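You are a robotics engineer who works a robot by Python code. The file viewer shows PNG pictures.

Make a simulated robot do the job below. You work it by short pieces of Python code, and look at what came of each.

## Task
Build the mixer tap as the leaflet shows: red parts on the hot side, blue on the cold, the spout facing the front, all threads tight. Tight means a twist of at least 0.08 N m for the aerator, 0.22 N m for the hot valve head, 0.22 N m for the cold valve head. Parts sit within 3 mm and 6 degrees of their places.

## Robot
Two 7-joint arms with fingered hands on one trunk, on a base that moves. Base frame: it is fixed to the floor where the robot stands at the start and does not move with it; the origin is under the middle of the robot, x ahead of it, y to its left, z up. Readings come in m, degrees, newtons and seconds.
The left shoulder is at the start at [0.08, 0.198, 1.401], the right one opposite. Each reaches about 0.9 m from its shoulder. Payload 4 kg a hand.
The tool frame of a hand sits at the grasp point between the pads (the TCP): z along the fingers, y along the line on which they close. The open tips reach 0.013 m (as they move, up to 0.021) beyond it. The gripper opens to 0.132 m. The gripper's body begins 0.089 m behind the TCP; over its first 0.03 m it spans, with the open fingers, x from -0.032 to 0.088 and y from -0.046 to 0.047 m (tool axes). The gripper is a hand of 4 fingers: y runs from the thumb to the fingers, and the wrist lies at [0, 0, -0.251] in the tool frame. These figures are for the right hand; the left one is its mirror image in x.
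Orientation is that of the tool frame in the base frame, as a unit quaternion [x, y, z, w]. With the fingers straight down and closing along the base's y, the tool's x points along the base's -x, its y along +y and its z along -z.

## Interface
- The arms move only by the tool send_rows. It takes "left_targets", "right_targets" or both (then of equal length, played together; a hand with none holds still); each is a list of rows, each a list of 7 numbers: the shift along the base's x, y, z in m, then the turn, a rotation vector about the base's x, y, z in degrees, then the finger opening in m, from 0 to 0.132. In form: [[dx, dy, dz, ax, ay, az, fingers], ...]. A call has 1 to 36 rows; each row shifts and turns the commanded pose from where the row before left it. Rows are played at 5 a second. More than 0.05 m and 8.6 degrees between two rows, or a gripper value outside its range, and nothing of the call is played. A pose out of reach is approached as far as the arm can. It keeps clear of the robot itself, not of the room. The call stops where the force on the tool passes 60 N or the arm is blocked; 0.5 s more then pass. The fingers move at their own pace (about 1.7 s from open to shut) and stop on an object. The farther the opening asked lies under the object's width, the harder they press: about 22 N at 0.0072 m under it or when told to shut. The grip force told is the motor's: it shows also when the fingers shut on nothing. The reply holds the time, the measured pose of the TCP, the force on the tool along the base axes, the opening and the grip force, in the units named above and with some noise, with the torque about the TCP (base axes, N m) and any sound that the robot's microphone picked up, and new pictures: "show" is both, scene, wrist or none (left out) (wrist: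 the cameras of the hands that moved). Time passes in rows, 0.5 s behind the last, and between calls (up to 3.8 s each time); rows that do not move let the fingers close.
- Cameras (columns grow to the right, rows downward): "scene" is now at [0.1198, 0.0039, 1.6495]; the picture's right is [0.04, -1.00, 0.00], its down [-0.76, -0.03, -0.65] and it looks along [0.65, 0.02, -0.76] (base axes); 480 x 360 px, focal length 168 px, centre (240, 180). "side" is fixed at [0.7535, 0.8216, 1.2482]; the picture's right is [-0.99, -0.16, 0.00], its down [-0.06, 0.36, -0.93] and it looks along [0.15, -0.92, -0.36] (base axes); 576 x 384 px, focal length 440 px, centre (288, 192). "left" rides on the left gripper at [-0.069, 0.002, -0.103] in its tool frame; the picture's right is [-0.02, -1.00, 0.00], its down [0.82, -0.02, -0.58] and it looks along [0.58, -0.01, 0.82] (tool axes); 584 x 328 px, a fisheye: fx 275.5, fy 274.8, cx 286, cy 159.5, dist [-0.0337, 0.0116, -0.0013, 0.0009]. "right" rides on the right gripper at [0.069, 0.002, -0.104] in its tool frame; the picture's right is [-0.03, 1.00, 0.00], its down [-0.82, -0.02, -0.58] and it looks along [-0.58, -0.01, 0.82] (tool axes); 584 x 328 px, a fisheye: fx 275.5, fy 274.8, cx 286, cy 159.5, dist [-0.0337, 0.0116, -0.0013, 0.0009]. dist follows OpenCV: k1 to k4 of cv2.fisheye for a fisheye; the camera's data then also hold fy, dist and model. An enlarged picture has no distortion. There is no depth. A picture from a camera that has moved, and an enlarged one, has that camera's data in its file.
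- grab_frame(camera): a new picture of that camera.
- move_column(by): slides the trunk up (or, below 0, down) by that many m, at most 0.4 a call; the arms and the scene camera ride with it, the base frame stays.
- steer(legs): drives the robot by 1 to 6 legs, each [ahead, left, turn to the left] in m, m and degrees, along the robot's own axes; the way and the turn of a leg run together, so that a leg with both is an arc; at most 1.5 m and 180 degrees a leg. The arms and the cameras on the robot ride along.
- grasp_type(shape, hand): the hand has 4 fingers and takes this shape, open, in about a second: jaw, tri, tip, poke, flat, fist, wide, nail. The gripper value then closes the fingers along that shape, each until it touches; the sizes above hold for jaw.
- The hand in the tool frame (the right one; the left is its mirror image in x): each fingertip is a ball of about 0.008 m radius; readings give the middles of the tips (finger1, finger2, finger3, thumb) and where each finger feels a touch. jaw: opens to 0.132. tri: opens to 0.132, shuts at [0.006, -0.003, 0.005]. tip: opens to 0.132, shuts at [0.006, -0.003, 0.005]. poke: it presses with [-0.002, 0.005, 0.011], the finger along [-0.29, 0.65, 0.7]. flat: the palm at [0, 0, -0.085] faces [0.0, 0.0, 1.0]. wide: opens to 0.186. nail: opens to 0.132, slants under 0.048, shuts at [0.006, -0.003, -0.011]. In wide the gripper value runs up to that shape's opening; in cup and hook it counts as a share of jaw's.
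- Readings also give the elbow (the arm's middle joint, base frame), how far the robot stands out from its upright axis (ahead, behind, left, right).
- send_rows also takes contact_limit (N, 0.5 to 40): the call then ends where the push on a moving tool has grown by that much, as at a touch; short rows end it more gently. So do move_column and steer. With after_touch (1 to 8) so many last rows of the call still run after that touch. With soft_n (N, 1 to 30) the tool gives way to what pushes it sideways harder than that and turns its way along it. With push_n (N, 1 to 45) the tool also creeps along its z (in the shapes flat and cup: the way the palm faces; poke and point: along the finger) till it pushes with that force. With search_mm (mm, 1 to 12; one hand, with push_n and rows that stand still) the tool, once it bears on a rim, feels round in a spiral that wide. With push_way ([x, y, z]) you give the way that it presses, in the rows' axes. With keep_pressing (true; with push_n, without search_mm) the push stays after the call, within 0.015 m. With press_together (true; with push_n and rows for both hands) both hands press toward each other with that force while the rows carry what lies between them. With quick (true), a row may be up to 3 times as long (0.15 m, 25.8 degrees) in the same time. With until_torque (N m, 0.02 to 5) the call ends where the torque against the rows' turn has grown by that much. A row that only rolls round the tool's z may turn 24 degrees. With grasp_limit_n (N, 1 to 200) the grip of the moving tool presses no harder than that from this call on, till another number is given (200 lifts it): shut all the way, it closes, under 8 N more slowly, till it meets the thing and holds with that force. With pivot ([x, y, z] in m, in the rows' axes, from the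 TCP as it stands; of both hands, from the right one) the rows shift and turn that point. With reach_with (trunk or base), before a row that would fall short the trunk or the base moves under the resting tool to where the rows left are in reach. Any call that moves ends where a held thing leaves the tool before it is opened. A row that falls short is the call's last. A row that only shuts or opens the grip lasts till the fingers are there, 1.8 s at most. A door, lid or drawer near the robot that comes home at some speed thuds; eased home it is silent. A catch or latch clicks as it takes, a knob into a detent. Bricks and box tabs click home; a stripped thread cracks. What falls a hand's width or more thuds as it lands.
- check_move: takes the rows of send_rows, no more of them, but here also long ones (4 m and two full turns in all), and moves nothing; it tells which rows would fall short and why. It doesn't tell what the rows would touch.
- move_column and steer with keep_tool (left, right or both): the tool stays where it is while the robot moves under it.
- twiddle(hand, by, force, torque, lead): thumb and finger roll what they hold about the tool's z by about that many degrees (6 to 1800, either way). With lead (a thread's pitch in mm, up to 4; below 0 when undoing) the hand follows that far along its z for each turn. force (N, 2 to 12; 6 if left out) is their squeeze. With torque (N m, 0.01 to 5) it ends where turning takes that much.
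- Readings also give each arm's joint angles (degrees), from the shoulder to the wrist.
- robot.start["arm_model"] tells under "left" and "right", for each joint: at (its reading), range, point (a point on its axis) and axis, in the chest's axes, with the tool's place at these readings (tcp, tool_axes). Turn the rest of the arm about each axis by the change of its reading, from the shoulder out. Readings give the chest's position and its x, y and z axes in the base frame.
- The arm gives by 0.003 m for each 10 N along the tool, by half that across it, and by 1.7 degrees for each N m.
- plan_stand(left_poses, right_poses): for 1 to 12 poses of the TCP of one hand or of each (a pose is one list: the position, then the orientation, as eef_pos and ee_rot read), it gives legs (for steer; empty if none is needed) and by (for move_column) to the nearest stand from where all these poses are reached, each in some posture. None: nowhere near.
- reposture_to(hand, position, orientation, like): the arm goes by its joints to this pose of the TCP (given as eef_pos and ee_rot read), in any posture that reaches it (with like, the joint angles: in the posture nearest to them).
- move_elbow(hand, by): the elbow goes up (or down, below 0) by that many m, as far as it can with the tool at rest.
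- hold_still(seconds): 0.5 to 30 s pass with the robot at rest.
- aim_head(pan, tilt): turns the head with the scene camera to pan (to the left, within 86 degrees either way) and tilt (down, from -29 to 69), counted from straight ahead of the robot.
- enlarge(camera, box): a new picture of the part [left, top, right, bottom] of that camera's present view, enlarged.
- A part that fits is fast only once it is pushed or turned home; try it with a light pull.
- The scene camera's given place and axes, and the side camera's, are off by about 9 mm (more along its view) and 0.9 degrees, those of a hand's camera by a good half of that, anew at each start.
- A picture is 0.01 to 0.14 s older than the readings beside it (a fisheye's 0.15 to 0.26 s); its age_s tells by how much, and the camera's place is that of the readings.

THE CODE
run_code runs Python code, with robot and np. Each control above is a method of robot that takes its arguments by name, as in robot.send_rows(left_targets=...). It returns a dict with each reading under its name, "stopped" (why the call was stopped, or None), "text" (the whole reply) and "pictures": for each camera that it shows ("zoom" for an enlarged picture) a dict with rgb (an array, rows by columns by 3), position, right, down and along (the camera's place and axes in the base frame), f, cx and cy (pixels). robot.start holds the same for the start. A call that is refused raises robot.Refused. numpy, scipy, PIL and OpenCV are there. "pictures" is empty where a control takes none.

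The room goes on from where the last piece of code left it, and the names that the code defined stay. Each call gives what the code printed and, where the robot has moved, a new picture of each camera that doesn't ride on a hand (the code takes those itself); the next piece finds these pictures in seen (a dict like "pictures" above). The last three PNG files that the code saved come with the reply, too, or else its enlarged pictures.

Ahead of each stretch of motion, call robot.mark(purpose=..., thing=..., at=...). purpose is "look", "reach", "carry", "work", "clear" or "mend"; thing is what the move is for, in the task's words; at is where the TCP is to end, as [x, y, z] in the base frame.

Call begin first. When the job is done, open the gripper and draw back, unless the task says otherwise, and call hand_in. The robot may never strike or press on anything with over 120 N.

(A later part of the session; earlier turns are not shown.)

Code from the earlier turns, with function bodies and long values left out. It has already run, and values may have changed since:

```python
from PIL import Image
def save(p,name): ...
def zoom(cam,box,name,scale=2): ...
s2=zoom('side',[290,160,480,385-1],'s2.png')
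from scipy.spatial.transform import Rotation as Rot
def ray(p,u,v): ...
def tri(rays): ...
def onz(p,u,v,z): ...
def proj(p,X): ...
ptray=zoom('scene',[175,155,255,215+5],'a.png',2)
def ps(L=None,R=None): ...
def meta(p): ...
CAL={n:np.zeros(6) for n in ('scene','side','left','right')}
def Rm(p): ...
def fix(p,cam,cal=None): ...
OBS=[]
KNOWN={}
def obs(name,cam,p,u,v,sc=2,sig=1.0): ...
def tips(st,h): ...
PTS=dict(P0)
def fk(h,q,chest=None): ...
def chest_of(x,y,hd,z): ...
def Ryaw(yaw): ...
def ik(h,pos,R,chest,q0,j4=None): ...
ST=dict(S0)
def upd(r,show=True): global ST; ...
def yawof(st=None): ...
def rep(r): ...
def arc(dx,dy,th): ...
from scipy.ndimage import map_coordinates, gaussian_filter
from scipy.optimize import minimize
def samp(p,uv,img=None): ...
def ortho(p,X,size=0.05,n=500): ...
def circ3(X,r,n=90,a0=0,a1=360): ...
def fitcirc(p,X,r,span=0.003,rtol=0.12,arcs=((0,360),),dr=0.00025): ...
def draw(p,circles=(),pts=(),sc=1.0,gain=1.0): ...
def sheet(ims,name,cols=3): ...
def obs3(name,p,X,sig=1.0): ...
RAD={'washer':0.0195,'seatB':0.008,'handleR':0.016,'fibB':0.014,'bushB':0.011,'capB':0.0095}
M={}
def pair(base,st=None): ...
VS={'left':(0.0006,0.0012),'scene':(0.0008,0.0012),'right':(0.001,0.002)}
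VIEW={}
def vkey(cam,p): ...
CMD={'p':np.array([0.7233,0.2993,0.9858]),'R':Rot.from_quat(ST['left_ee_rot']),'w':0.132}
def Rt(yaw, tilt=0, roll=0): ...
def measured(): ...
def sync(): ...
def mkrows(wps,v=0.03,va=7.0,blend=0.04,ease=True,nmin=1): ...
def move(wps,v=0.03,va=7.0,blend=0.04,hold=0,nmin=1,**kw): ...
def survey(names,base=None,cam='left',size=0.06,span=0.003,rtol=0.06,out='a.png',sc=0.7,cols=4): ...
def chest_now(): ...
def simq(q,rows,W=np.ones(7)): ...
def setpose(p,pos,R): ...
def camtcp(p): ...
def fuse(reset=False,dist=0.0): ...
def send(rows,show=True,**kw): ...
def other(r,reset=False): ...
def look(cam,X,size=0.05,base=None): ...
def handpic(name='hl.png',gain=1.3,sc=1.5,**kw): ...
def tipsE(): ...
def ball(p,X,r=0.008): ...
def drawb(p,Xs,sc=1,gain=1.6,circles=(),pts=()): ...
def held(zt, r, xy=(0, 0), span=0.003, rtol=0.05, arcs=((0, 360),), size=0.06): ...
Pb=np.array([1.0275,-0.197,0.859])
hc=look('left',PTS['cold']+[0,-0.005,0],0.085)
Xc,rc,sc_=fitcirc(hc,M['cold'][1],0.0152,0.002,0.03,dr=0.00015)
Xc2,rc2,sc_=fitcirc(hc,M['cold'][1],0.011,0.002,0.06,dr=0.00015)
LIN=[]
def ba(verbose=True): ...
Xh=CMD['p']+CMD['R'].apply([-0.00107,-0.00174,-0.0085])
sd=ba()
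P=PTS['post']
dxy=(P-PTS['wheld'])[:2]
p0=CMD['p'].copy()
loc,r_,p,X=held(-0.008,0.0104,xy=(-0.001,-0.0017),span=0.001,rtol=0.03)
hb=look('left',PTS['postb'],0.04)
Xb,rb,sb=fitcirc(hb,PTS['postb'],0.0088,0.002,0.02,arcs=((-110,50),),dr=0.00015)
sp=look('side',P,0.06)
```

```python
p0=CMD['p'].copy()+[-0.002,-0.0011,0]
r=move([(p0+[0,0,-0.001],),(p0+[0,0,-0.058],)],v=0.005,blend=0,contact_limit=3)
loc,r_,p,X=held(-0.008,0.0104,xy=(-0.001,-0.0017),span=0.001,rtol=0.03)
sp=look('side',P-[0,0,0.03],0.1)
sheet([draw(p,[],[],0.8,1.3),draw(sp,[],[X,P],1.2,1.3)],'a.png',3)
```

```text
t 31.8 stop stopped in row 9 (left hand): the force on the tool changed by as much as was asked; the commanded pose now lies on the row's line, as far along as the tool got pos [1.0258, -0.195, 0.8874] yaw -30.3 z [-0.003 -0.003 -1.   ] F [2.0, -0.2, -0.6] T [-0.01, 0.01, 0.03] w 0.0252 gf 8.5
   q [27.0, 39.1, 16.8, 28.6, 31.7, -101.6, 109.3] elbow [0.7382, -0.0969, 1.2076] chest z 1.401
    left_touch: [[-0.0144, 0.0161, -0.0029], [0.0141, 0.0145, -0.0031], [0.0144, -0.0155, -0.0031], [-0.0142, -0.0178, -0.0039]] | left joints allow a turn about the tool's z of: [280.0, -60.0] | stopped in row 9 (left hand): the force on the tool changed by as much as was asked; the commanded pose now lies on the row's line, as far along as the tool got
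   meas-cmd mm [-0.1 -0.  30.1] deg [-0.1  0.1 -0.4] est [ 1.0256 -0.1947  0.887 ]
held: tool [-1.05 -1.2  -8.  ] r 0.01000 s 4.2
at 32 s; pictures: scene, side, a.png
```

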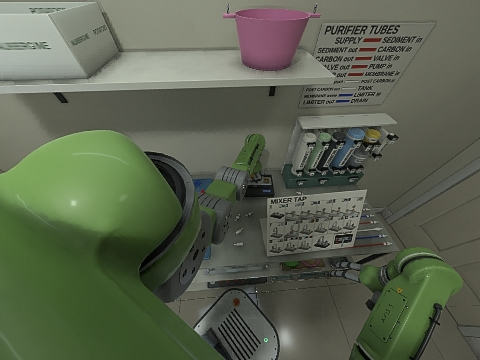

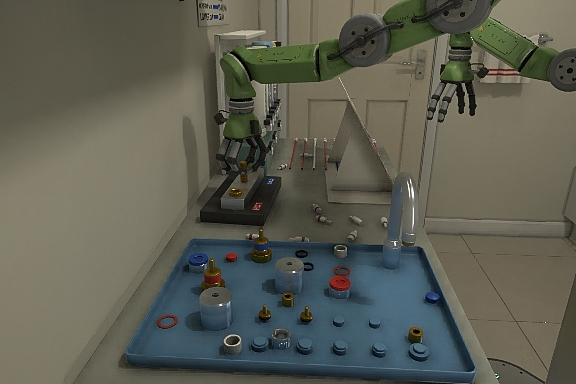

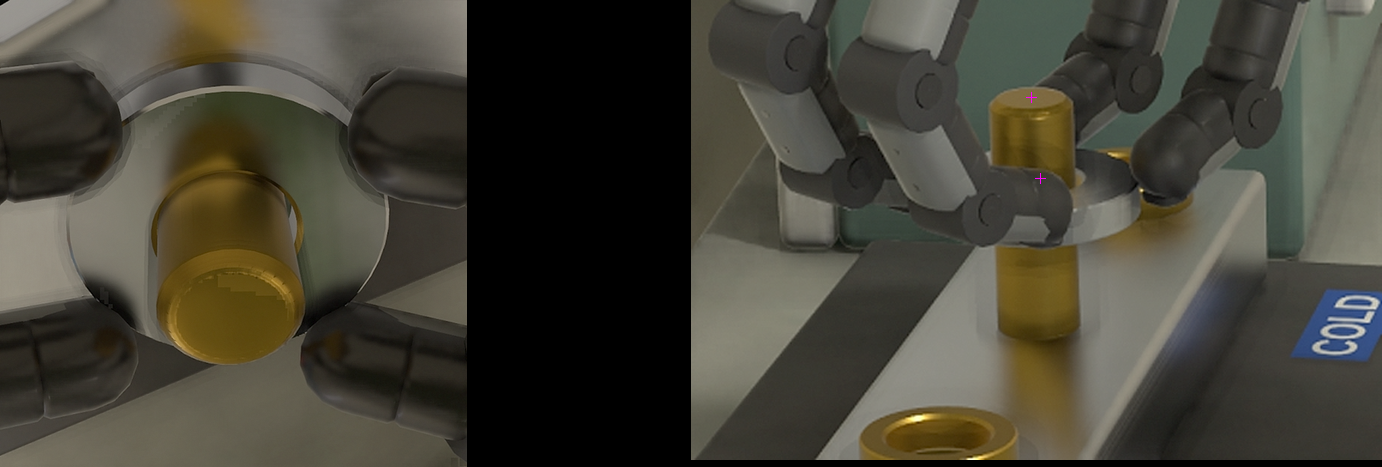

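```python
p0=CMD['p'].copy()+[0.001,0.0002,0]
r=move([(p0+[0,0,-0.002],),(p0+[0,0,-0.031],)],v=0.005,blend=0,contact_limit=5)
loc,r_,p,X=held(-0.008,0.0104,xy=(-0.001,-0.0017),span=0.001,rtol=0.03)
sp=look('side',P-[0,0,0.03],0.1)
sheet([draw(p,[],[],0.7,1.3),draw(sp,[],[X,P],1.1,1.3)],'a.png',3)
```

```text
t 34.0 stop stopped in row 8 (left hand): the force on the tool changed by as much as was asked; the commanded pose now lies on the row's line, as far along as the tool got pos [1.027, -0.1959, 0.8613] yaw -30.3 z [-0.003 -0.003 -1.   ] F [-0.8, 1.3, -0.9] T [0.0, -0.01, 0.01] w 0.0252 gf 8.2
   q [27.0, 44.8, 9.0, 24.5, 28.2, -93.6, 105.7] elbow [0.7484, -0.1009, 1.2117] chest z 1.401
    left_touch: [[-0.014, 0.0156, -0.003], [0.014, 0.0135, -0.0033], [0.0142, -0.0156, -0.0023], [-0.0138, -0.0178, -0.0033]] | left joints allow a turn about the tool's z of: [280.0, -70.0] | stopped in row 8 (left hand): the force on the tool changed by as much as was asked; the commanded pose now lies on the row's line, as far along as the tool got
   meas-cmd mm [ 0.1 -1.1  5.3] deg [ 0.  0. -0.] est [ 1.0267 -0.1955  0.8612]
held: tool [-0.92 -1.93 -8.  ] r 0.01041 s 4.6
at 34 s; pictures: scene, side, a.png
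```

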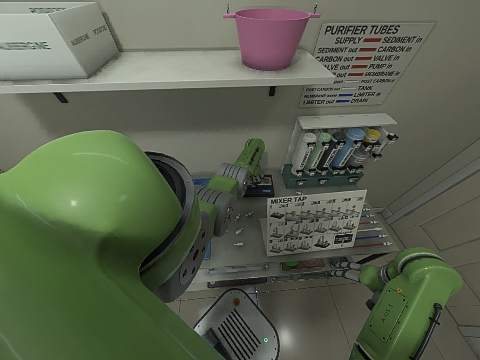

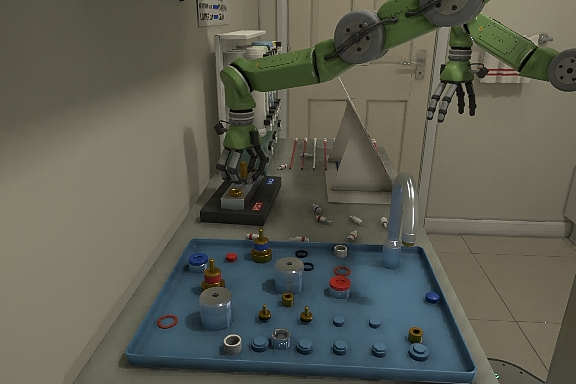

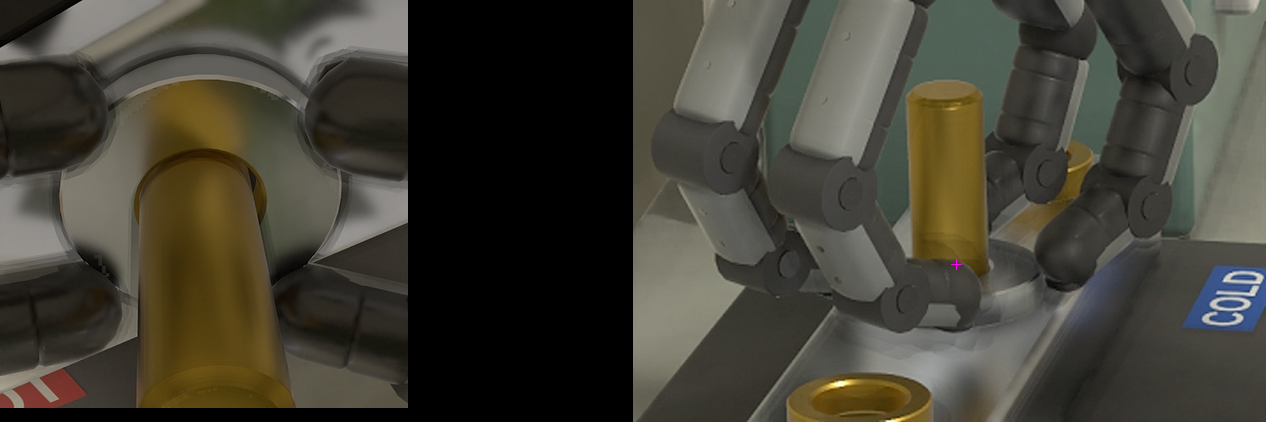

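```python
def ontoolx(p,u,v,x):
    o,d=ray(fix(p,p['cam']),u,v); Ri=CMD['R'].inv(); o=Ri.apply(o-CMD['p']); d=Ri.apply(d); return o+d*(x-o[0])/d[0]
print(ST['left_fingertips'])
for n,u,v,x in [('f2 DIP',905,302,0.029),('f2 PIP',849,192,0.029),('f1 DIP',790,263,-0.007),('f1 PIP',731,159,-0.007),('f3 DIP',1153,209,0.029),('f3 PIP',1196,69,0.029)]:
    print(n,ontoolx(sp,(u-633)/1.1,v/1.1,x))
b0=CMD['base']
sp2=look('side',CMD['p']+[0,0,0.05],0.16)
sheet([handpic(None,sc=1.3),draw(sp2,[],[],1.3,1.3)],'a.png',2)
```

```text
[[-0.0181, 0.0204, -0.011], [0.018, 0.0182, -0.0107], [0.0179, -0.0212, -0.01], [-0.0189, -0.0225, -0.0104]]
f2 DIP [ 0.029   0.0441 -0.019 ]
f2 PIP [ 0.029   0.0596 -0.0493]
f1 DIP [-0.007   0.0452 -0.0204]
f1 PIP [-0.007   0.0613 -0.0498]
f3 DIP [ 0.029  -0.0386 -0.0187]
f3 PIP [ 0.029  -0.0548 -0.0495]
at 34 s; pictures: a.png
```

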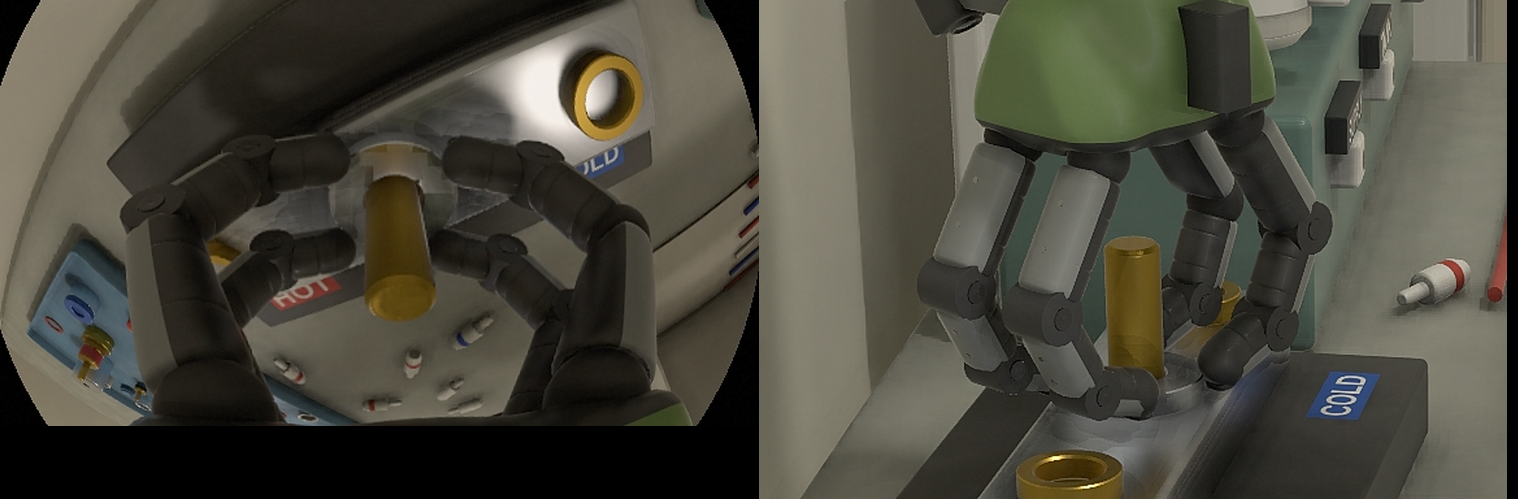

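```python
PT=fix(ptray,'scene')
OBST={}
for n,r_,dz in [('shroudA',.0235,0),('shroudB',.0235,0),('handleB',.018,0),('handleR',.018,0),('capR',.011,0),('capB',.011,0),('bushA',.0125,0),('bushB',.0125,0),('aer',.0135,0),('seatA',.0095,0),('seatB',.0095,0),('oringA',.0125,0.001),('oringB',.0125,0.001),('fibA',.016,0),('fibB',.016,0)]:
    OBST[n]=[(PTS[n][0],PTS[n][1],r_,PTS[n][2]+dz)]
for n in('headR','headB'): X=PTS[n]; OBST[n]=[(X[0],X[1],.004,X[2]),(X[0],X[1],.0135,X[2]-.02),(X[0],X[1],.019,X[2]-.042)]
for n in('jumpA','jumpB'): X=PTS[n]; OBST[n]=[(X[0],X[1],.003,X[2]),(X[0],X[1],.009,X[2]-.011)]
for i,(u,v,r_) in enumerate([(271,256,.013),(257,341,.013),(245,408,.0105),(230,489,.0105),(212,575,.015),(352,407,.008)]):
    X=onz(PT,u/2,v/2,0.815); OBST['stub%d'%i]=[(X[0],X[1],r_,0.816)]
OBST['stubW']=[(.71,.2444,.008,.812)]
TC=[onz(PT,u/2,v/2,0.817) for u,v in [(226,50),(742,40),(777,665),(93,678)]]; print(np.array(TC))
OBST['wall']=[(*(TC[i]+(TC[(i+1)%4]-TC[i])*t)[:2],.003,.818) for i in range(4) for t in np.linspace(0,1,120)]
def spoutpts(b,az):
    d=np.array([np.cos(np.radians(az)),np.sin(np.radians(az)),0]); Rr=0.0625; zc=0.197-Rr; out=[]
    for z in np.arange(0,zc,0.005): out.append((*(b+[0,0,z]),0.0165 if z<0.055 else 0.0115))
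    for t in np.linspace(0,np.pi,40): out.append((*(b+d*Rr*(1-np.cos(t))+[0,0,zc+Rr*np.sin(t)]),0.0115))
    for z in np.arange(0.118,zc,0.005): out.append((*(b+d*2*Rr+[0,0,z]),0.012))
    return np.array(out)
PTS['spoutbase']=tri([ray(PT,679/2,563/2),ray(fix(s2,'side'),595/2,359/2)])[0]; PTS['spouttip']=tri([ray(PT,414/2,446/2),ray(fix(s2,'side'),657/2,287/2)])[0]
print(PTS['spoutbase'],PTS['spouttip'])
SPOUT=spoutpts(np.array([*PTS['spoutbase'][:2],0.805]),95.5)
def handpts(w,shape='nail'):
    y0=w/2+0.008; out=[]
    tip=np.array([y0,-0.0107]) if shape=='nail' else np.array([y0,0.005])
    dip=tip+([0.0215,-0.0083] if shape=='nail' else [0.005,-0.0225]); bs=np.array([0.033,-0.097])
    d=np.linalg.norm(dip-bs); a=np.clip((0.051**2+d*d-0.034**2)/(2*d),0,0.051); h=np.sqrt(max(0,0.051**2-a*a)); u=(dip-bs)/d; pip=bs+u*a+np.array([u[1],-u[0]])*h
    for sx in(-1,1):
        for sy in(-1,1):
            out.append((sx*.018,sy*tip[0],tip[1],.008))
            for A_,B_,rr,ww in((tip,dip,.0078,.002),(dip,pip,.008,.003),(pip,bs,.009,.003)):
                for t in np.linspace(0.3 if A_ is tip else 0,1,7):
                    P_=A_+(B_-A_)*t
                    for o in(-ww,ww): out.append((sx*.018+o,sy*P_[0],P_[1],rr))
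    for x in np.linspace(-.024,.024,5):
        for y in np.linspace(-.039,.039,7):
            for z in(-.095,-.11,-.125): out.append((x,y*(1 if z>-.12 else .8),z,.009))
    for z in np.arange(-.14,-.26,-.015): out.append((0,0,z,.034 if z>-.21 else .047))
    for z in(-.108,-.12,-.13):
        for y in(-.008,.008): out.append((.043,y,z,.008))
    for x,z in((-.072,-.12),(-.05,-.125)):
        for y in(-.008,.008): out.append((x,y,z,.018 if x<-.06 else .01))
    return np.array(out)
def clear(pos,R,w,shape='nail',skip=(),obst=None):
    Hs=handpts(w,shape); X=R.apply(Hs[:,:3])+pos; res=[]
    for n,cs in (obst or OBST).items():
        if n in skip: continue
        cs=np.array(cs); dr=np.hypot(X[:,None,0]-cs[:,0],X[:,None,1]-cs[:,1])-cs[:,2]; dz=X[:,None,2]-cs[:,3]
        d=np.where((dr<0)&(dz<0),np.maximum(dr,dz),np.hypot(np.maximum(dr,0),np.maximum(dz,0)))-Hs[:,3:4]; res.append((d.min(),n))
    if 'spout' not in skip: res.append(((np.linalg.norm(X[:,None]-SPOUT[:,:3],axis=2)-SPOUT[:,3]-Hs[:,3:4]).min(),'spout'))
    return sorted(res)
PIN={'nail':np.array([-0.018,0,-0.0107]),'tip':np.array([-0.018,0,0.005])}
def scan(n,w,shape,zc,tilts=(0,12,20),yaws=range(-240,100,15),pin=None,top=6):
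    out=[]; pin=PIN[shape] if pin is None else pin
    for t in tilts:
        for y in yaws:
            R=Rt(y,t); pos=np.array([PTS[n][0],PTS[n][1],zc])-R.apply(pin)
            cl=min(clear(pos+[0,0,dz],R,w,shape,skip=(n,))[0] for dz in(0,0.015,0.035)); out.append((round(cl[0]*1000,1),cl[1],y,t))
    for t in tilts: print(n,'tilt',t,' '.join('%d:%.0f'%(o[2],o[0]) for o in out if o[3]==t))
scan('oringA',0.035,'nail',0.8135); scan('oringB',0.035,'nail',0.8135); scan('bushA',0.04,'nail',0.816); scan('bushB',0.036,'nail',0.816)
Image.new('RGB',(8,8)).save('x.png')
```

```text
[[1.0536 0.3897 0.817 ]
 [1.0826 0.048  0.817 ]
 [0.6098 0.0063 0.817 ]
 [0.5854 0.3443 0.817 ]]
[0.6748 0.0603 0.8058] [0.6626 0.1841 0.9174]
oringA tilt 0 -240:-10 -225:-10 -210:-10 -195:-9 -180:-8 -165:-8 -150:-10 -135:-10 -120:-9 -105:-8 -90:-4 -75:1 -60:-7 -45:-10 -30:-10 -15:-9 0:-11 15:-8 30:-10 45:-10 60:-9 75:-10 90:-3
oringA tilt 12 -240:-6 -225:-9 -210:-10 -195:-9 -180:-8 -165:-8 -150:-10 -135:-9 -120:-9 -105:-6 -90:1 -75:-1 -60:-7 -45:-10 -30:-10 -15:-9 0:-8 15:-8 30:-10 45:-10 60:-8 75:-5 90:-1
oringA tilt 20 -240:-5 -225:-9 -210:-10 -195:-9 -180:-8 -165:-8 -150:-10 -135:-9 -120:-10 -105:-7 -90:2 -75:-2 -60:-8 -45:-10 -30:-10 -15:-9 0:-8 15:-8 30:-10 45:-10 60:-8 75:-3 90:-1
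oringB tilt 0 -240:2 -225:-4 -210:-11 -195:-12 -180:-13 -165:-22 -150:-15 -135:-3 -120:6 -105:7 -90:2 -75:-8 -60:-21 -45:-18 -30:-11 -15:-12 0:-7 15:0 30:0 45:-2 60:-4 75:-4 90:-4
oringB tilt 12 -240:5 -225:-9 -210:-14 -195:-11 -180:-13 -165:-18 -150:-12 -135:-2 -120:7 -105:6 -90:3 -75:-6 -60:-17 -45:-16 -30:-9 -15:-12 0:-12 15:-3 30:1 45:4 60:4 75:4 90:4
oringB tilt 20 -240:-1 -225:-11 -210:-14 -195:-9 -180:-13 -165:-16 -150:-10 -135:-0 -120:8 -105:6 -90:4 -75:-4 -60:-14 -45:-15 -30:-9 -15:-12 0:-14 15:-8 30:1 45:5 60:8 75:8 90:6
bushA tilt 0 -240:-8 -225:-4 -210:-4 -195:-14 -180:-26 -165:-17 -150:-15 -135:-15 -120:-10 -105:-10 -90:-7 -75:-8 -60:-10 -45:-10 -30:-10 -15:-8 0:-6 15:-7 30:-15 45:-15 60:-19 75:-26 90:-13
bushA tilt 12 -240:-8 -225:-5 -210:-3 -195:-12 -180:-23 -165:-18 -150:-12 -135:-16 -120:-11 -105:-2 -90:-7 -75:-8 -60:-8 -45:-3 -30:-2 -15:-4 0:-5 15:-12 30:-16 45:-11 60:-19 75:-22 90:-11
bushA tilt 20 -240:-8 -225:-5 -210:-4 -195:-10 -180:-21 -165:-17 -150:-10 -135:-16 -120:-14 -105:-5 -90:-7 -75:-8 -60:-8 -45:-3 -30:-1 -15:-4 0:-8 15:-15 30:-16 45:-11 60:-18 75:-20 90:-9
bushB tilt 0 -240:-7 -225:-10 -210:-6 -195:-3 -180:-1 -165:-8 -150:-7 -135:-7 -120:-9 -105:-7 -90:1 -75:-2 -60:-7 -45:-10 -30:-6 -15:-7 0:-4 15:-2 30:-4 45:-7 60:-9 75:-7 90:1
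bushB tilt 12 -240:-7 -225:-10 -210:-6 -195:-4 -180:-3 -165:-2 -150:-4 -135:-7 -120:-9 -105:-8 -90:-1 -75:-3 -60:-8 -45:-10 -30:-6 -15:-3 0:-2 15:-2 30:-4 45:-7 60:-9 75:-6 90:1
bushB tilt 20 -240:-7 -225:-10 -210:-8 -195:-16 -180:-12 -165:-2 -150:-4 -135:-7 -120:-9 -105:-8 -90:-2 -75:-4 -60:-8 -45:-10 -30:-6 -15:-3 0:-1 15:-2 30:-4 45:-7 60:-9 75:-6 90:2
at 34 s; pictures: x.png
```

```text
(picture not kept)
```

```python
def armclear(rows,extra=None):
    out=[]; SP=SPOUT if extra is None else extra
    for q in simq(ST['left_joint angles'],rows):
        pts=fk('left',q,chest_now())[2]
        seg=np.concatenate([np.linspace(pts[2],pts[3],6),np.linspace(pts[3],pts[4],4),np.linspace(pts[4],pts[5],8)]); rad=np.r_[[.06]*6,[.058]*2,[.048]*10]
        ds=(np.linalg.norm(seg[:,None]-SP[:,:3],axis=2)-SP[:,3]-rad[:,None]).min()
        lf=np.array([[0.772-0.143*t,-0.2386-0.019*t-s,1.071-0.269*t] for t in np.linspace(0,1,10) for s in (0,0.05,0.1,0.15)])
        dl=(np.linalg.norm(seg[:,None]-lf,axis=2)-rad[:,None]).min(); out.append((ds,dl))
    out=np.array(out); print('arm clear spout %.3f leaflet %.3f'%tuple(out.min(0)),'q end',np.round(q)); return out
def pathclear(rows,shape='nail',skip=(),first=0):
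    p,R=CMD['p'].copy(),CMD['R']; best=(9,None,None)
    for i,row in enumerate(rows):
        p=p+row[:3]; R=Rot.from_rotvec(np.radians(row[3:6]))*R
        if i>=first:
            cc=clear(p,R,row[6],shape,skip)[0]
            if cc[0]<best[0]: best=(cc[0],cc[1],i)
    print('hand clear %.3f'%best[0],best[1:],'rows',len(rows))
def tcp_for(X,R,pin): return np.array(X)-R.apply(pin)
robot.mark(purpose='clear',thing='chrome washer',at=[1.027,-0.1955,0.93])
r=send([[0,0,0,0,0,0,0.036]],show=False)
p0=CMD['p'].copy()
r=move([(p0+[0,0,0.075],None,0.036)],v=0.025)
ims=survey(['post'],out=None,rtol=0.1,sc=0.7)
R2=Rt(-112,12); G=tcp_for([*PTS['oringB'][:2],0.8135],R2,PIN['nail'])
robot.mark(purpose='reach',thing='first O-ring',at=list(G))
rows=mkrows([([0.99,-0.13,0.955],Rt(-50,3),0.035),(G+[0.01,-0.02,0.10],R2,0.035),(G+[0,0,0.035],R2,0.035)],v=0.035)
armclear(rows); pathclear(rows)
sp=look('side',P-[0,0,0.03],0.1)
sheet(ims+[draw(sp,[],[],1.0,1.3)],'a.png',3)
```

```text
t 36.8 stop None pos [1.0271, -0.1933, 0.9377] yaw -30.3 z [-0.003 -0.003 -1.   ] F [0.6, -0.8, 0.2] T [0.01, 0.0, 0.0] w 0.0359 gf 0.1
   q [27.1, 33.7, 28.5, 30.0, 36.9, -112.3, 114.4] elbow [0.7307, -0.0947, 1.2132] chest z 1.4008
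    left joints allow a turn about the tool's z of: [290.0, -60.0]
   meas-cmd mm [-0.2  2.   1.6] deg [ 0. -0.  0.] est [ 1.0268 -0.1941  0.9361]
post [ 1.0277 -0.1975  0.9133] [ 0.5 -1.8  0. ] r 0.0090 s 6.4
arm clear spout 0.040 leaflet 0.120 q end [  59.  -16.   30.   84.   26. -111.   -1.]
hand clear 0.013 ('shroudB', 15) rows 16
at 37 s; pictures: scene, side, a.png
```

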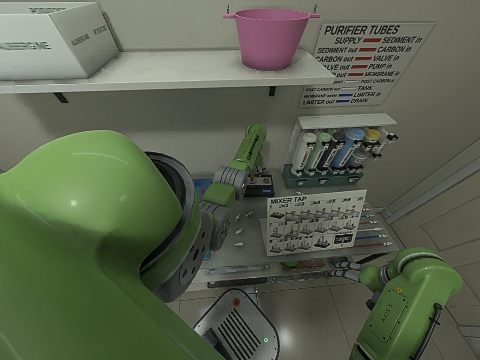

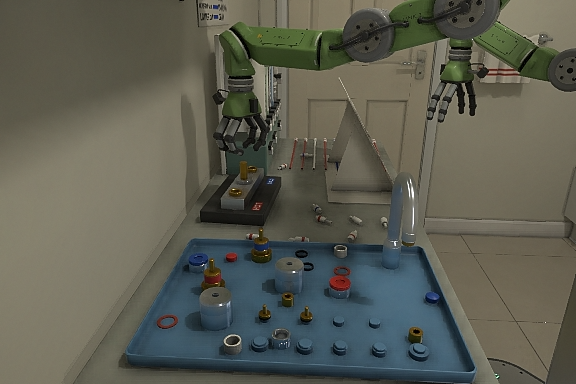

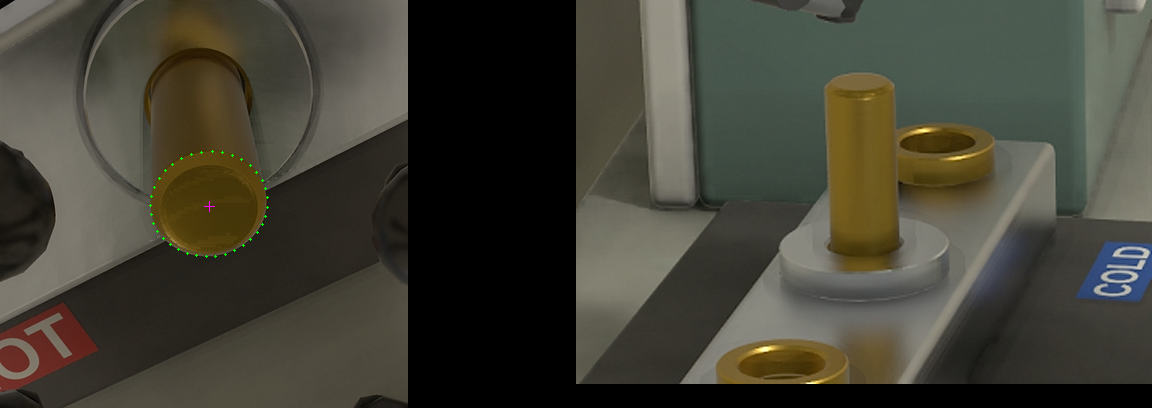

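```python
obs3('post',M['post'][0],fitcirc(M['post'][0],PTS['post'],0.0076,0.003,0.04,dr=0.00015)[0],2.5)
r=send(rows)
for n in('oringA','oringB'): PTS[n][2]=0.809
RAD['oringB']=RAD['oringA']=0.0125
ims=survey(['oringB','oringA'],out=None,rtol=0.04,size=0.04,sc=0.9)
sheet(ims+[handpic(None,sc=1.3)],'a.png',3)
```

```text
t 40.4 stop None pos [0.8369, 0.1145, 0.8425] yaw -111.9 z [ 0.074  0.189 -0.979] F [0.4, 0.4, 0.4] T [-0.03, -0.01, -0.01] w 0.0351 gf 0.2
   q [59.3, -16.8, 33.7, 80.2, 25.9, -109.6, -1.4] elbow [0.5189, -0.0073, 1.0866] chest z 1.3989
    left joints allow a turn about the tool's z of: [170.0, -170.0]
   meas-cmd mm [-1.1  0.7  0.8] deg [-0.2  0.2  0.2] est [0.8378 0.1143 0.8423]
oringB [0.8291 0.094  0.809 ] [-2.  -1.3  0. ] r 0.0132 s 5.8
oringA [0.8457 0.0484 0.809 ] [-2.7 -1.1  0. ] r 0.0129 s 5.0
at 40 s; pictures: scene, side
```

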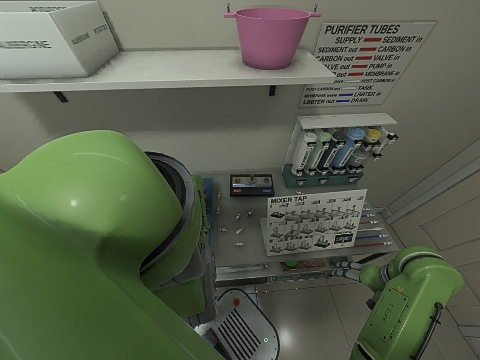

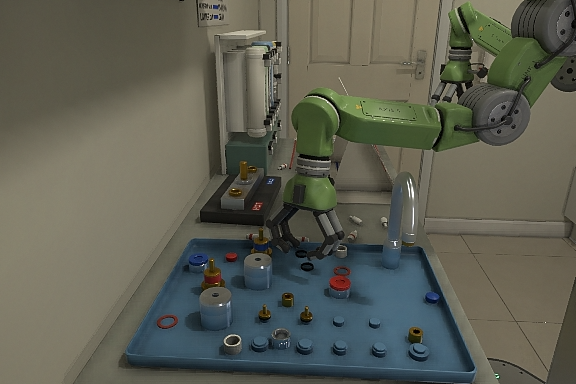

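```python
def sheet(ims,name,cols=3):
    rowsI=[ims[i:i+cols] for i in range(0,len(ims),cols)]
    Wd=max(sum(i.width for i in rw) for rw in rowsI); Hs=[max(i.height for i in rw) for rw in rowsI]
    S=Image.new('RGB',(Wd,sum(Hs))); y=0
    for rw,h in zip(rowsI,Hs):
        x=0
        for i in rw: S.paste(i,(x,y)); x+=i.width
        y+=h
    if S.width>1900: S=S.resize((1900,int(S.height*1900/S.width)),Image.LANCZOS)
    S.save(name)
print(r['text'][-600:])
sheet(ims+[handpic(None,sc=1.3)],'a.png',3)
sp=look('side',[0.87,0.14,0.85],0.2)
draw(sp,[(PTS['shroudB'],0.0235),(PTS['shroudA'],0.0235),(PTS['handleR'],0.018)],[],2,1.3).save('b.png')
```

```text
ght_shape: jaw
right_fingertips: [[0.0181, 0.0734, 0.0056], [-0.0179, 0.0737, 0.0053], [-0.0181, -0.0748, 0.005], [0.0175, -0.074, 0.0049]]
right_joint angles: [-7.0, -23.3, 61.4, 78.5, 110.6, 158.7, 27.7]
right_elbow: [0.2565, -0.3342, 1.1329]
left joints allow a turn about the tool's z of: [170.0, -170.0]
trunk travel left (down, up): [-0.81, 0.03]
robot x, y, heading: [0.2888, -0.0993, -45.2]
stands out: [0.493, 0.275, 0.585, 0.275]
chest position: [0.2913, -0.1003, 1.3989]
chest axes: [[0.706, -0.7082, -0.0012], [0.7082, 0.706, -0.0008], [0.0015, -0.0003, 1.0]]
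head pan, tilt: [45.0, 52.1]
at 40 s; pictures: a.png, b.png
```

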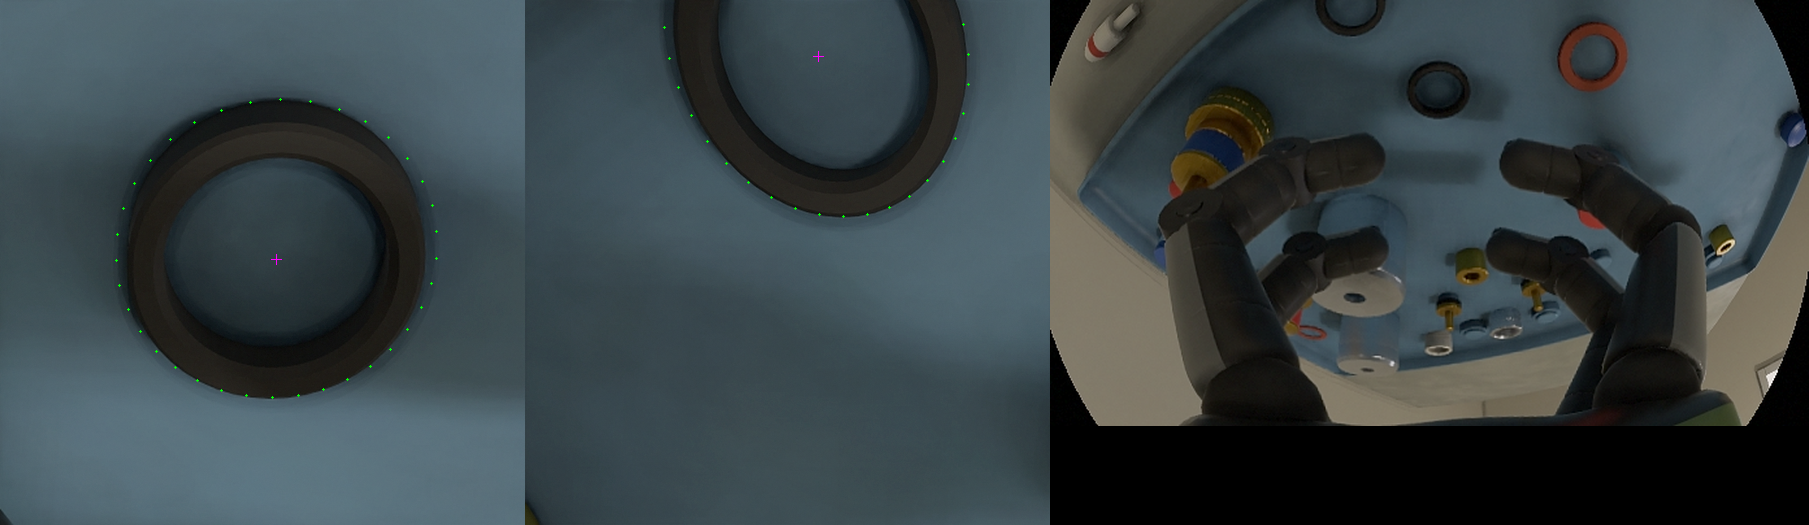

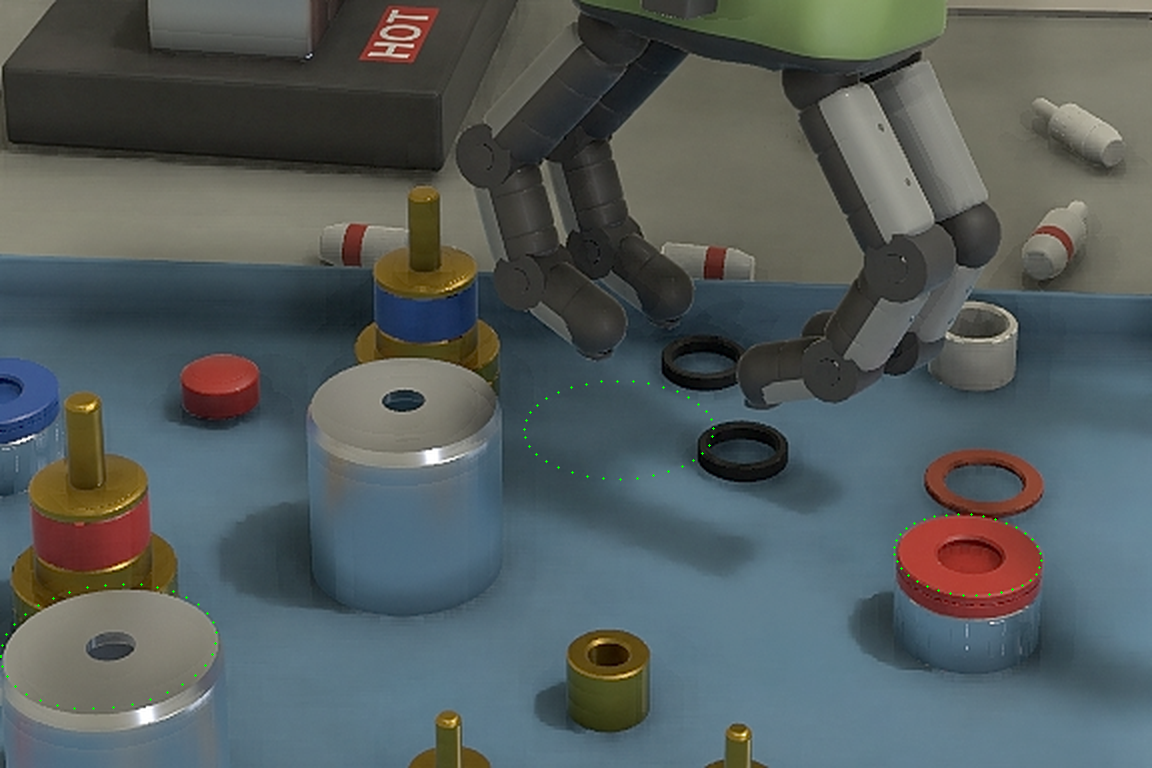

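```python
def ringpts(q,X,r,h,t):
    U=np.stack([np.cos(t),np.sin(t),0*t],1); d=q['position']-X; near=(U[:,:2]@d[:2]>r)
    Z=np.zeros_like(U); Z[near,2]=-h; return U,Z
def fitcirc(p,X,r,span=0.003,rtol=0.12,arcs=((0,360),),dr=0.00025,h=0.0):
    # h>0: outer outline of a cylinder of that height under X;  h<0: outline of a hole seen through
    q=fix(p,p['cam']); X=np.array(X,float); pxm=np.linalg.norm(X-q['position'])/q['f']; dr=max(dr,pxm*0.9)
    img=gaussian_filter(p['rgb'].astype(float),(0.8,0.8,0))
    t=np.concatenate([np.radians(np.arange(a,b,5)) for a,b in arcs]); U,Z=ringpts(q,X,r,abs(h),t)
    if h<0: Z[:,2]=h-Z[:,2]
    def score(x):
        cen=np.array([x[0],x[1],X[2]])+Z
        i=samp(p,proj(q,cen+U*(x[2]-dr)),img); o=samp(p,proj(q,cen+U*(x[2]+dr)),img)
        return -np.mean(np.sqrt(np.linalg.norm(i-o,axis=1)+1))
    best=[]; st=max(dr*1.4,span/10)
    for dx in np.arange(-span,span+1e-9,st):
        for dy in np.arange(-span,span+1e-9,st):
            for rr in np.linspace(r*(1-rtol),r*(1+rtol),max(2,int(2*r*rtol/dr/1.2)+1)) if rtol>0 else [r]:
                x=[X[0]+dx,X[1]+dy,rr]; best.append((score(x),x))
    best.sort(key=lambda b:b[0]); res=[]
    for b in best[:3]:
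        x0=np.array(b[1]); sf=(lambda x:score(x)) if rtol>0 else (lambda x:score([x[0],x[1],r])+abs(x[2]-r))
        s=minimize(sf,x0,method='Nelder-Mead',options=dict(initial_simplex=[x0]+[x0+np.eye(3)[k]*dr for k in range(3)],xatol=1e-5,fatol=1e-3)); res.append((s.fun,s.x))
    res.sort(key=lambda b:b[0]); x=res[0][1]
    return np.array([x[0],x[1],X[2]]),(x[2] if rtol>0 else r),-res[0][0]
def setobst(n,X):
    PTS[n]=np.array(X); OBST[n]=[(X[0],X[1],o[2],o[3]) for o in OBST[n]]
OBS[:]=[o for o in OBS if o[0]!='shroudB']
setobst('shroudB',onz(fix(sp,'side'),404/2,400/2,PTS['shroudB'][2])); print(PTS['shroudB'])
p=look('left',[0.829,0.094,0.807],0.04)
X,r_,s_=fitcirc(p,[0.829,0.094,0.8085],0.0124,0.002,0.04,h=0.003,dr=0.00015); print(X,r_,s_)
X2,r2,s_=fitcirc(p,[0.829,0.094,0.8085],0.0094,0.002,0.06,h=-0.003,dr=0.00015); print(X2,r2,s_)
tp=tipsE(); print(tp, (tp[0]+tp[3])/2, ST['left_fingertips'])
sp=look('side',[0.83,0.094,0.83],0.1)
sheet([draw(p,[(X,r_),(X2,r2)],[X],0.7,1.6),drawb(sp,tp,1.3,1.4,[(X,r_)])],'a.png',2)
```

```text
[0.9107 0.16   0.8531]
[0.8295 0.0949 0.8085] 0.012611867141475549 5.580603809359894
[0.8294 0.0949 0.8085] 0.009293310777629708 3.4408355805547353
[[0.8536 0.0872 0.8494]
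 [0.8669 0.119  0.8564]
 [0.82   0.1381 0.8551]
 [0.8073 0.1044 0.8494]] [0.8305 0.0958 0.8494] [[-0.0174, 0.0248, -0.0109], [0.0178, 0.0252, -0.0107], [0.0178, -0.0254, -0.0093], [-0.0186, -0.0246, -0.0111]]
at 40 s; pictures: a.png
```

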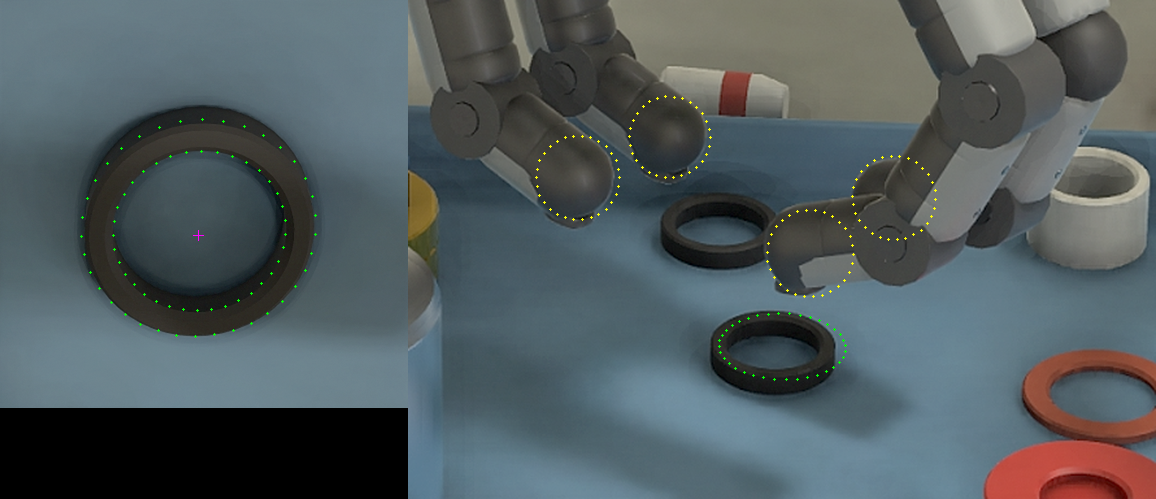

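```python
obs3('oringB',p,X,2)
OBS[:]=[o for o in OBS if not(o[0]=='oringB' and o[1]!='left')]
Xs,rs,_=fitcirc(sp,X+[0.002,0,0],0.0125,0.003,0,h=0.003); obs3('oringB',sp,Xs,0.7); print(Xs)
for i in (0,1,2):
    KNOWN['tlc%d'%i]=(tp[i],0.0008); u,v=proj(fix(sp,'side'),tp[i])[0]; obs('tlc%d'%i,'side',sp,u-2.5,v+1.3,1,1.5)
pf=look('left',PTS['fibB'],0.05); Xf,rf,_=fitcirc(pf,PTS['fibB']*[1,1,0]+[0,0,0.807],0.0159,0.004,0.03,h=0.0015); obs3('fibB',pf,Xf,2); print(Xf,rf)
spf=look('side',PTS['fibB'],0.08); Xf2,rf2,_=fitcirc(spf,Xf,0.0159,0.004,0,h=0.0015); obs3('fibB',spf,Xf2,0.7); print(Xf2)
ps_=look('left',PTS['seatA'],0.05); Xs_,r3,_=fitcirc(ps_,PTS['seatA'],0.0095,0.005,0.03); print(Xs_,r3)
sps=look('side',PTS['seatA'],0.08); Xs2,r4,_=fitcirc(sps,PTS['seatA'],0.0095,0.004,0.0,h=0.013); print(Xs2); obs3('seatA',sps,Xs2,1)
sd=ba()
for n in ['oringB','fibB','seatA','post','washer']: print(n,PTS[n],sd[n]*1000)
print(VIEW[vkey('left',p)]*1000)
X,r_,s_=fitcirc(p,[0.829,0.094,PTS['oringB'][2]],0.0125,0.003,0.0,h=0.003,dr=0.00015); print(X)
sheet([draw(pf,[(Xf,rf)],[],0.6,1.3),draw(spf,[(Xf2,rf2)],[],0.8,1.3),draw(ps_,[(Xs_,r3)],[],0.6,1.3),draw(sps,[(Xs2,r4)],[],0.8,1.3)],'a.png',4)
```

```text
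[0.8314 0.0943 0.8085]
[0.7641 0.0985 0.807 ] 0.01546253001138408
[0.7653 0.0998 0.807 ]
[0.8476 0.2109 0.8207] 0.009933577442216627
[0.8496 0.2132 0.8207]
scene [ 3.3 -1.6 17.8] [ 1.19 -0.01 -0.7 ] sd [1.9 2.  1.4] [0.11 0.11 0.09]
side [2.1 0.3 7.1] [-0.21  0.03 -0.12] sd [1.5 1.2 1.3] [0.08 0.09 0.11]
left [-6.6  1.9 -1.4] [-0.26  0.17  0.08] sd [0.5 0.6 0.6] [0.16 0.12 0.1 ]
rms 0.39
oringB [0.8306 0.0953 0.8093] [0.3561 0.5246 0.5209]
fibB [0.7648 0.0994 0.807 ] [0.3138 0.4986 0.513 ]
seatA [0.849  0.2129 0.8206] [0.4204 0.7049 0.6309]
post [ 1.0266 -0.1957  0.9133] [0.4454 0.4726 0.6438]
washer [0.7089 0.2446 0.8132] [0.4052 0.4396 0.6872]
[-0.469   0.4455 -0.0775 -0.1442 -0.1473 -0.0165]
[0.8299 0.0951 0.8093]
at 40 s; pictures: a.png
```

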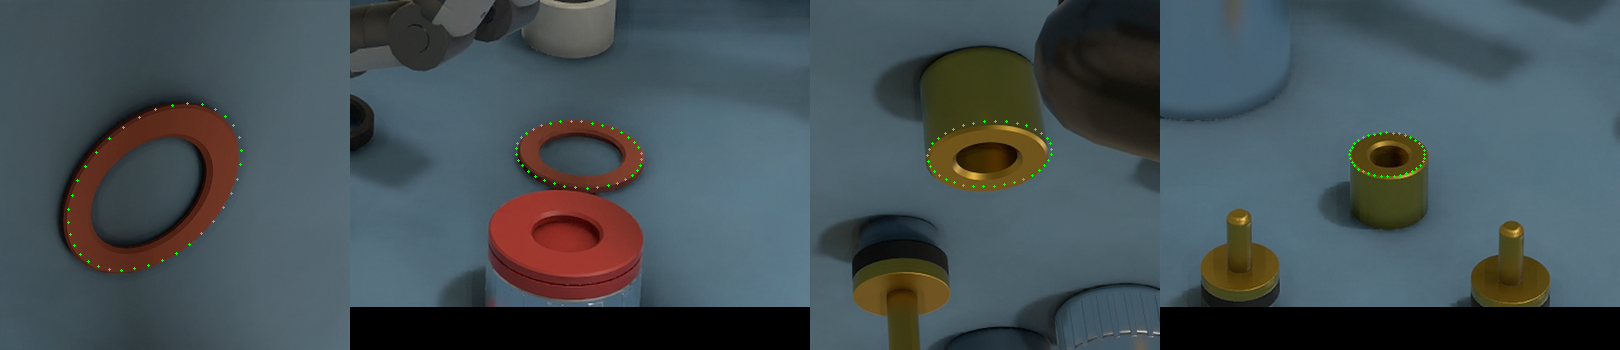

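```python
def pinch_flat(X,R,w,limit=5,zfloor=0.805,lift=0.024,pin=None):
    pin=PIN['nail'] if pin is None else pin
    G=tcp_for([X[0],X[1],zfloor+0.0088],R,pin)
    if CMD['p'][2]-G[2]>0.02: move([(G+[0,0,0.010],R,w)],v=0.012,show=False)
    r=move([(G+[0,0,-0.004],R,w)],v=0.004,contact_limit=2.5); print(ST.get('left_touch'))
    r=send([[0,0,0,0,0,0,0.0]],grasp_limit_n=limit,push_n=3,push_way=[0,0,-1]); print(ST['left_fingertips'])
    return r
R2=Rt(-112,12)
r=pinch_flat(X,R2,0.035)
pc=CMD['p']+CMD['R'].apply([-0.018,0,-0.005])
a2=look('left',pc,0.06); a1=look('side',pc,0.07)
sheet([draw(a2,[],[],0.8,1.6),draw(a1,[],[],1.2,1.5)],'a.png',2)
```

```text
t 43.9 stop stopped in row 6 (left hand): the force on the tool changed by as much as was asked; the commanded pose now lies on the row's line, as far along as the tool got pos [0.8383, 0.1117, 0.8063] yaw -111.9 z [ 0.075  0.19  -0.979] F [1.0, 0.1, -0.5] T [-0.05, -0.01, 0.0] w 0.0347 gf 0.0
   q [59.0, -14.5, 29.4, 76.2, 21.9, -101.5, -3.9] elbow [0.5211, -0.009, 1.0832] chest z 1.3988
    left_touch: [[-0.0227, 0.0197, -0.0034], -, -, -] | left joints allow a turn about the tool's z of: [170.0, -170.0] | stopped in row 6 (left hand): the force on the tool changed by as much as was asked; the commanded pose now lies on the row's line, as far along as the tool got
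   meas-cmd mm [ 0.9 -1.4  2.9] deg [-0.2  0.1  0.2] est [0.8382 0.1121 0.806 ]
[[-0.0227, 0.0197, -0.0034], None, None, None]
t 45.1 stop None pos [0.8378, 0.1125, 0.805] yaw -112.3 z [ 0.078  0.194 -0.978] F [0.2, -1.0, 4.1] T [-0.07, 0.04, 0.02] w 0.0156 gf 0.0
   q [58.8, -14.5, 29.3, 76.2, 21.5, -101.1, -4.3] elbow [0.5211, -0.0082, 1.0845] chest z 1.3985
    left_touch: [[-0.0221, 0.0126, -0.005], -, -, [-0.0226, -0.0137, -0.0038]] | left joints allow a turn about the tool's z of: [160.0, -180.0]
   meas-cmd mm [ 0.   0.4 -1. ] deg [ 0.3  0.1 -0.5] est [0.8382 0.1125 0.805 ]
[[-0.0182, 0.0161, -0.0112], [0.0183, 0.0116, -0.01], [0.0179, -0.0112, -0.0098], [-0.0177, -0.02, -0.0105]]
at 45 s; pictures: scene, side, a.png
```

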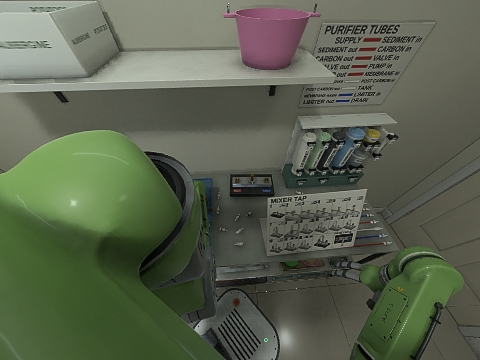

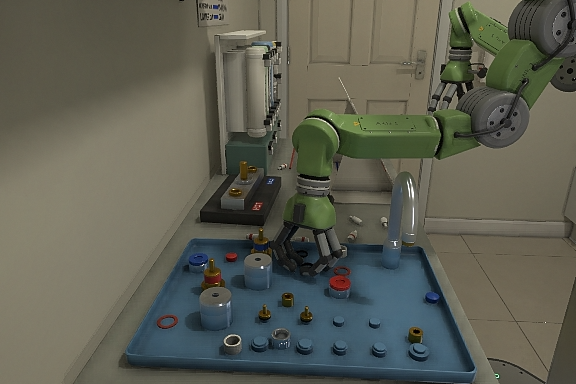

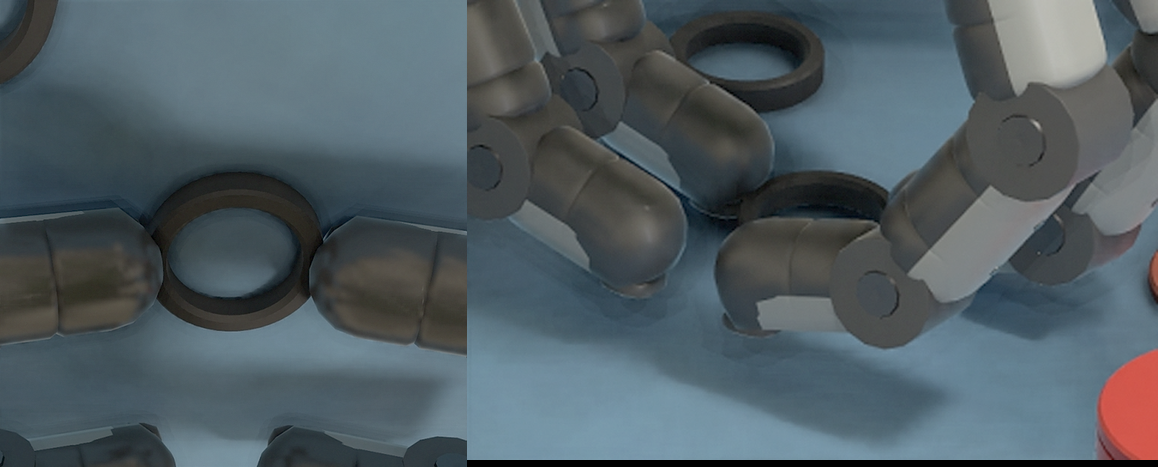

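```python
robot.mark(purpose='carry',thing='first O-ring onto the post',at=[1.027,-0.196,0.868])
r=send([[0,0,0,0,0,0,0.0]]*3+[[0,0,0.004,0,0,0,0.0],[0,0,0.008,0,0,0,0.0],[0,0,0.008,0,0,0,0.0],[0,0,0.006,0,0,0,0.0]]); print(ST['left_fingertips'])
pc=CMD['p']+CMD['R'].apply([-0.018,0,-0.005])
a2=look('left',pc,0.06); a1=look('side',pc,0.07)
sheet([draw(a2,[],[],0.8,1.6),draw(a1,[],[],1.2,1.5)],'a.png',2)
```

```text
t 46.9 stop None pos [0.8374, 0.1133, 0.8307] yaw -112.4 z [ 0.079  0.197 -0.977] F [-0.6, 1.3, -0.1] T [-0.01, -0.02, 0.02] w 0.0083 gf 3.0
   q [58.9, -16.6, 32.6, 79.0, 23.9, -106.4, -2.7] elbow [0.5179, -0.0094, 1.0828] chest z 1.3986
    left_touch: [[-0.018, 0.012, -0.0033], -, -, [-0.0177, -0.0119, -0.0041]] | left joints allow a turn about the tool's z of: [170.0, -170.0]
   meas-cmd mm [-1.4  1.  -0.5] deg [ 0.1 -0.1 -0. ] est [0.8375 0.113  0.8307]
[[-0.0182, 0.0161, -0.0112], [0.0177, 0.0061, -0.0107], [0.0176, -0.007, -0.0114], [-0.0171, -0.0164, -0.0104]]
at 47 s; pictures: scene, side, a.png
```

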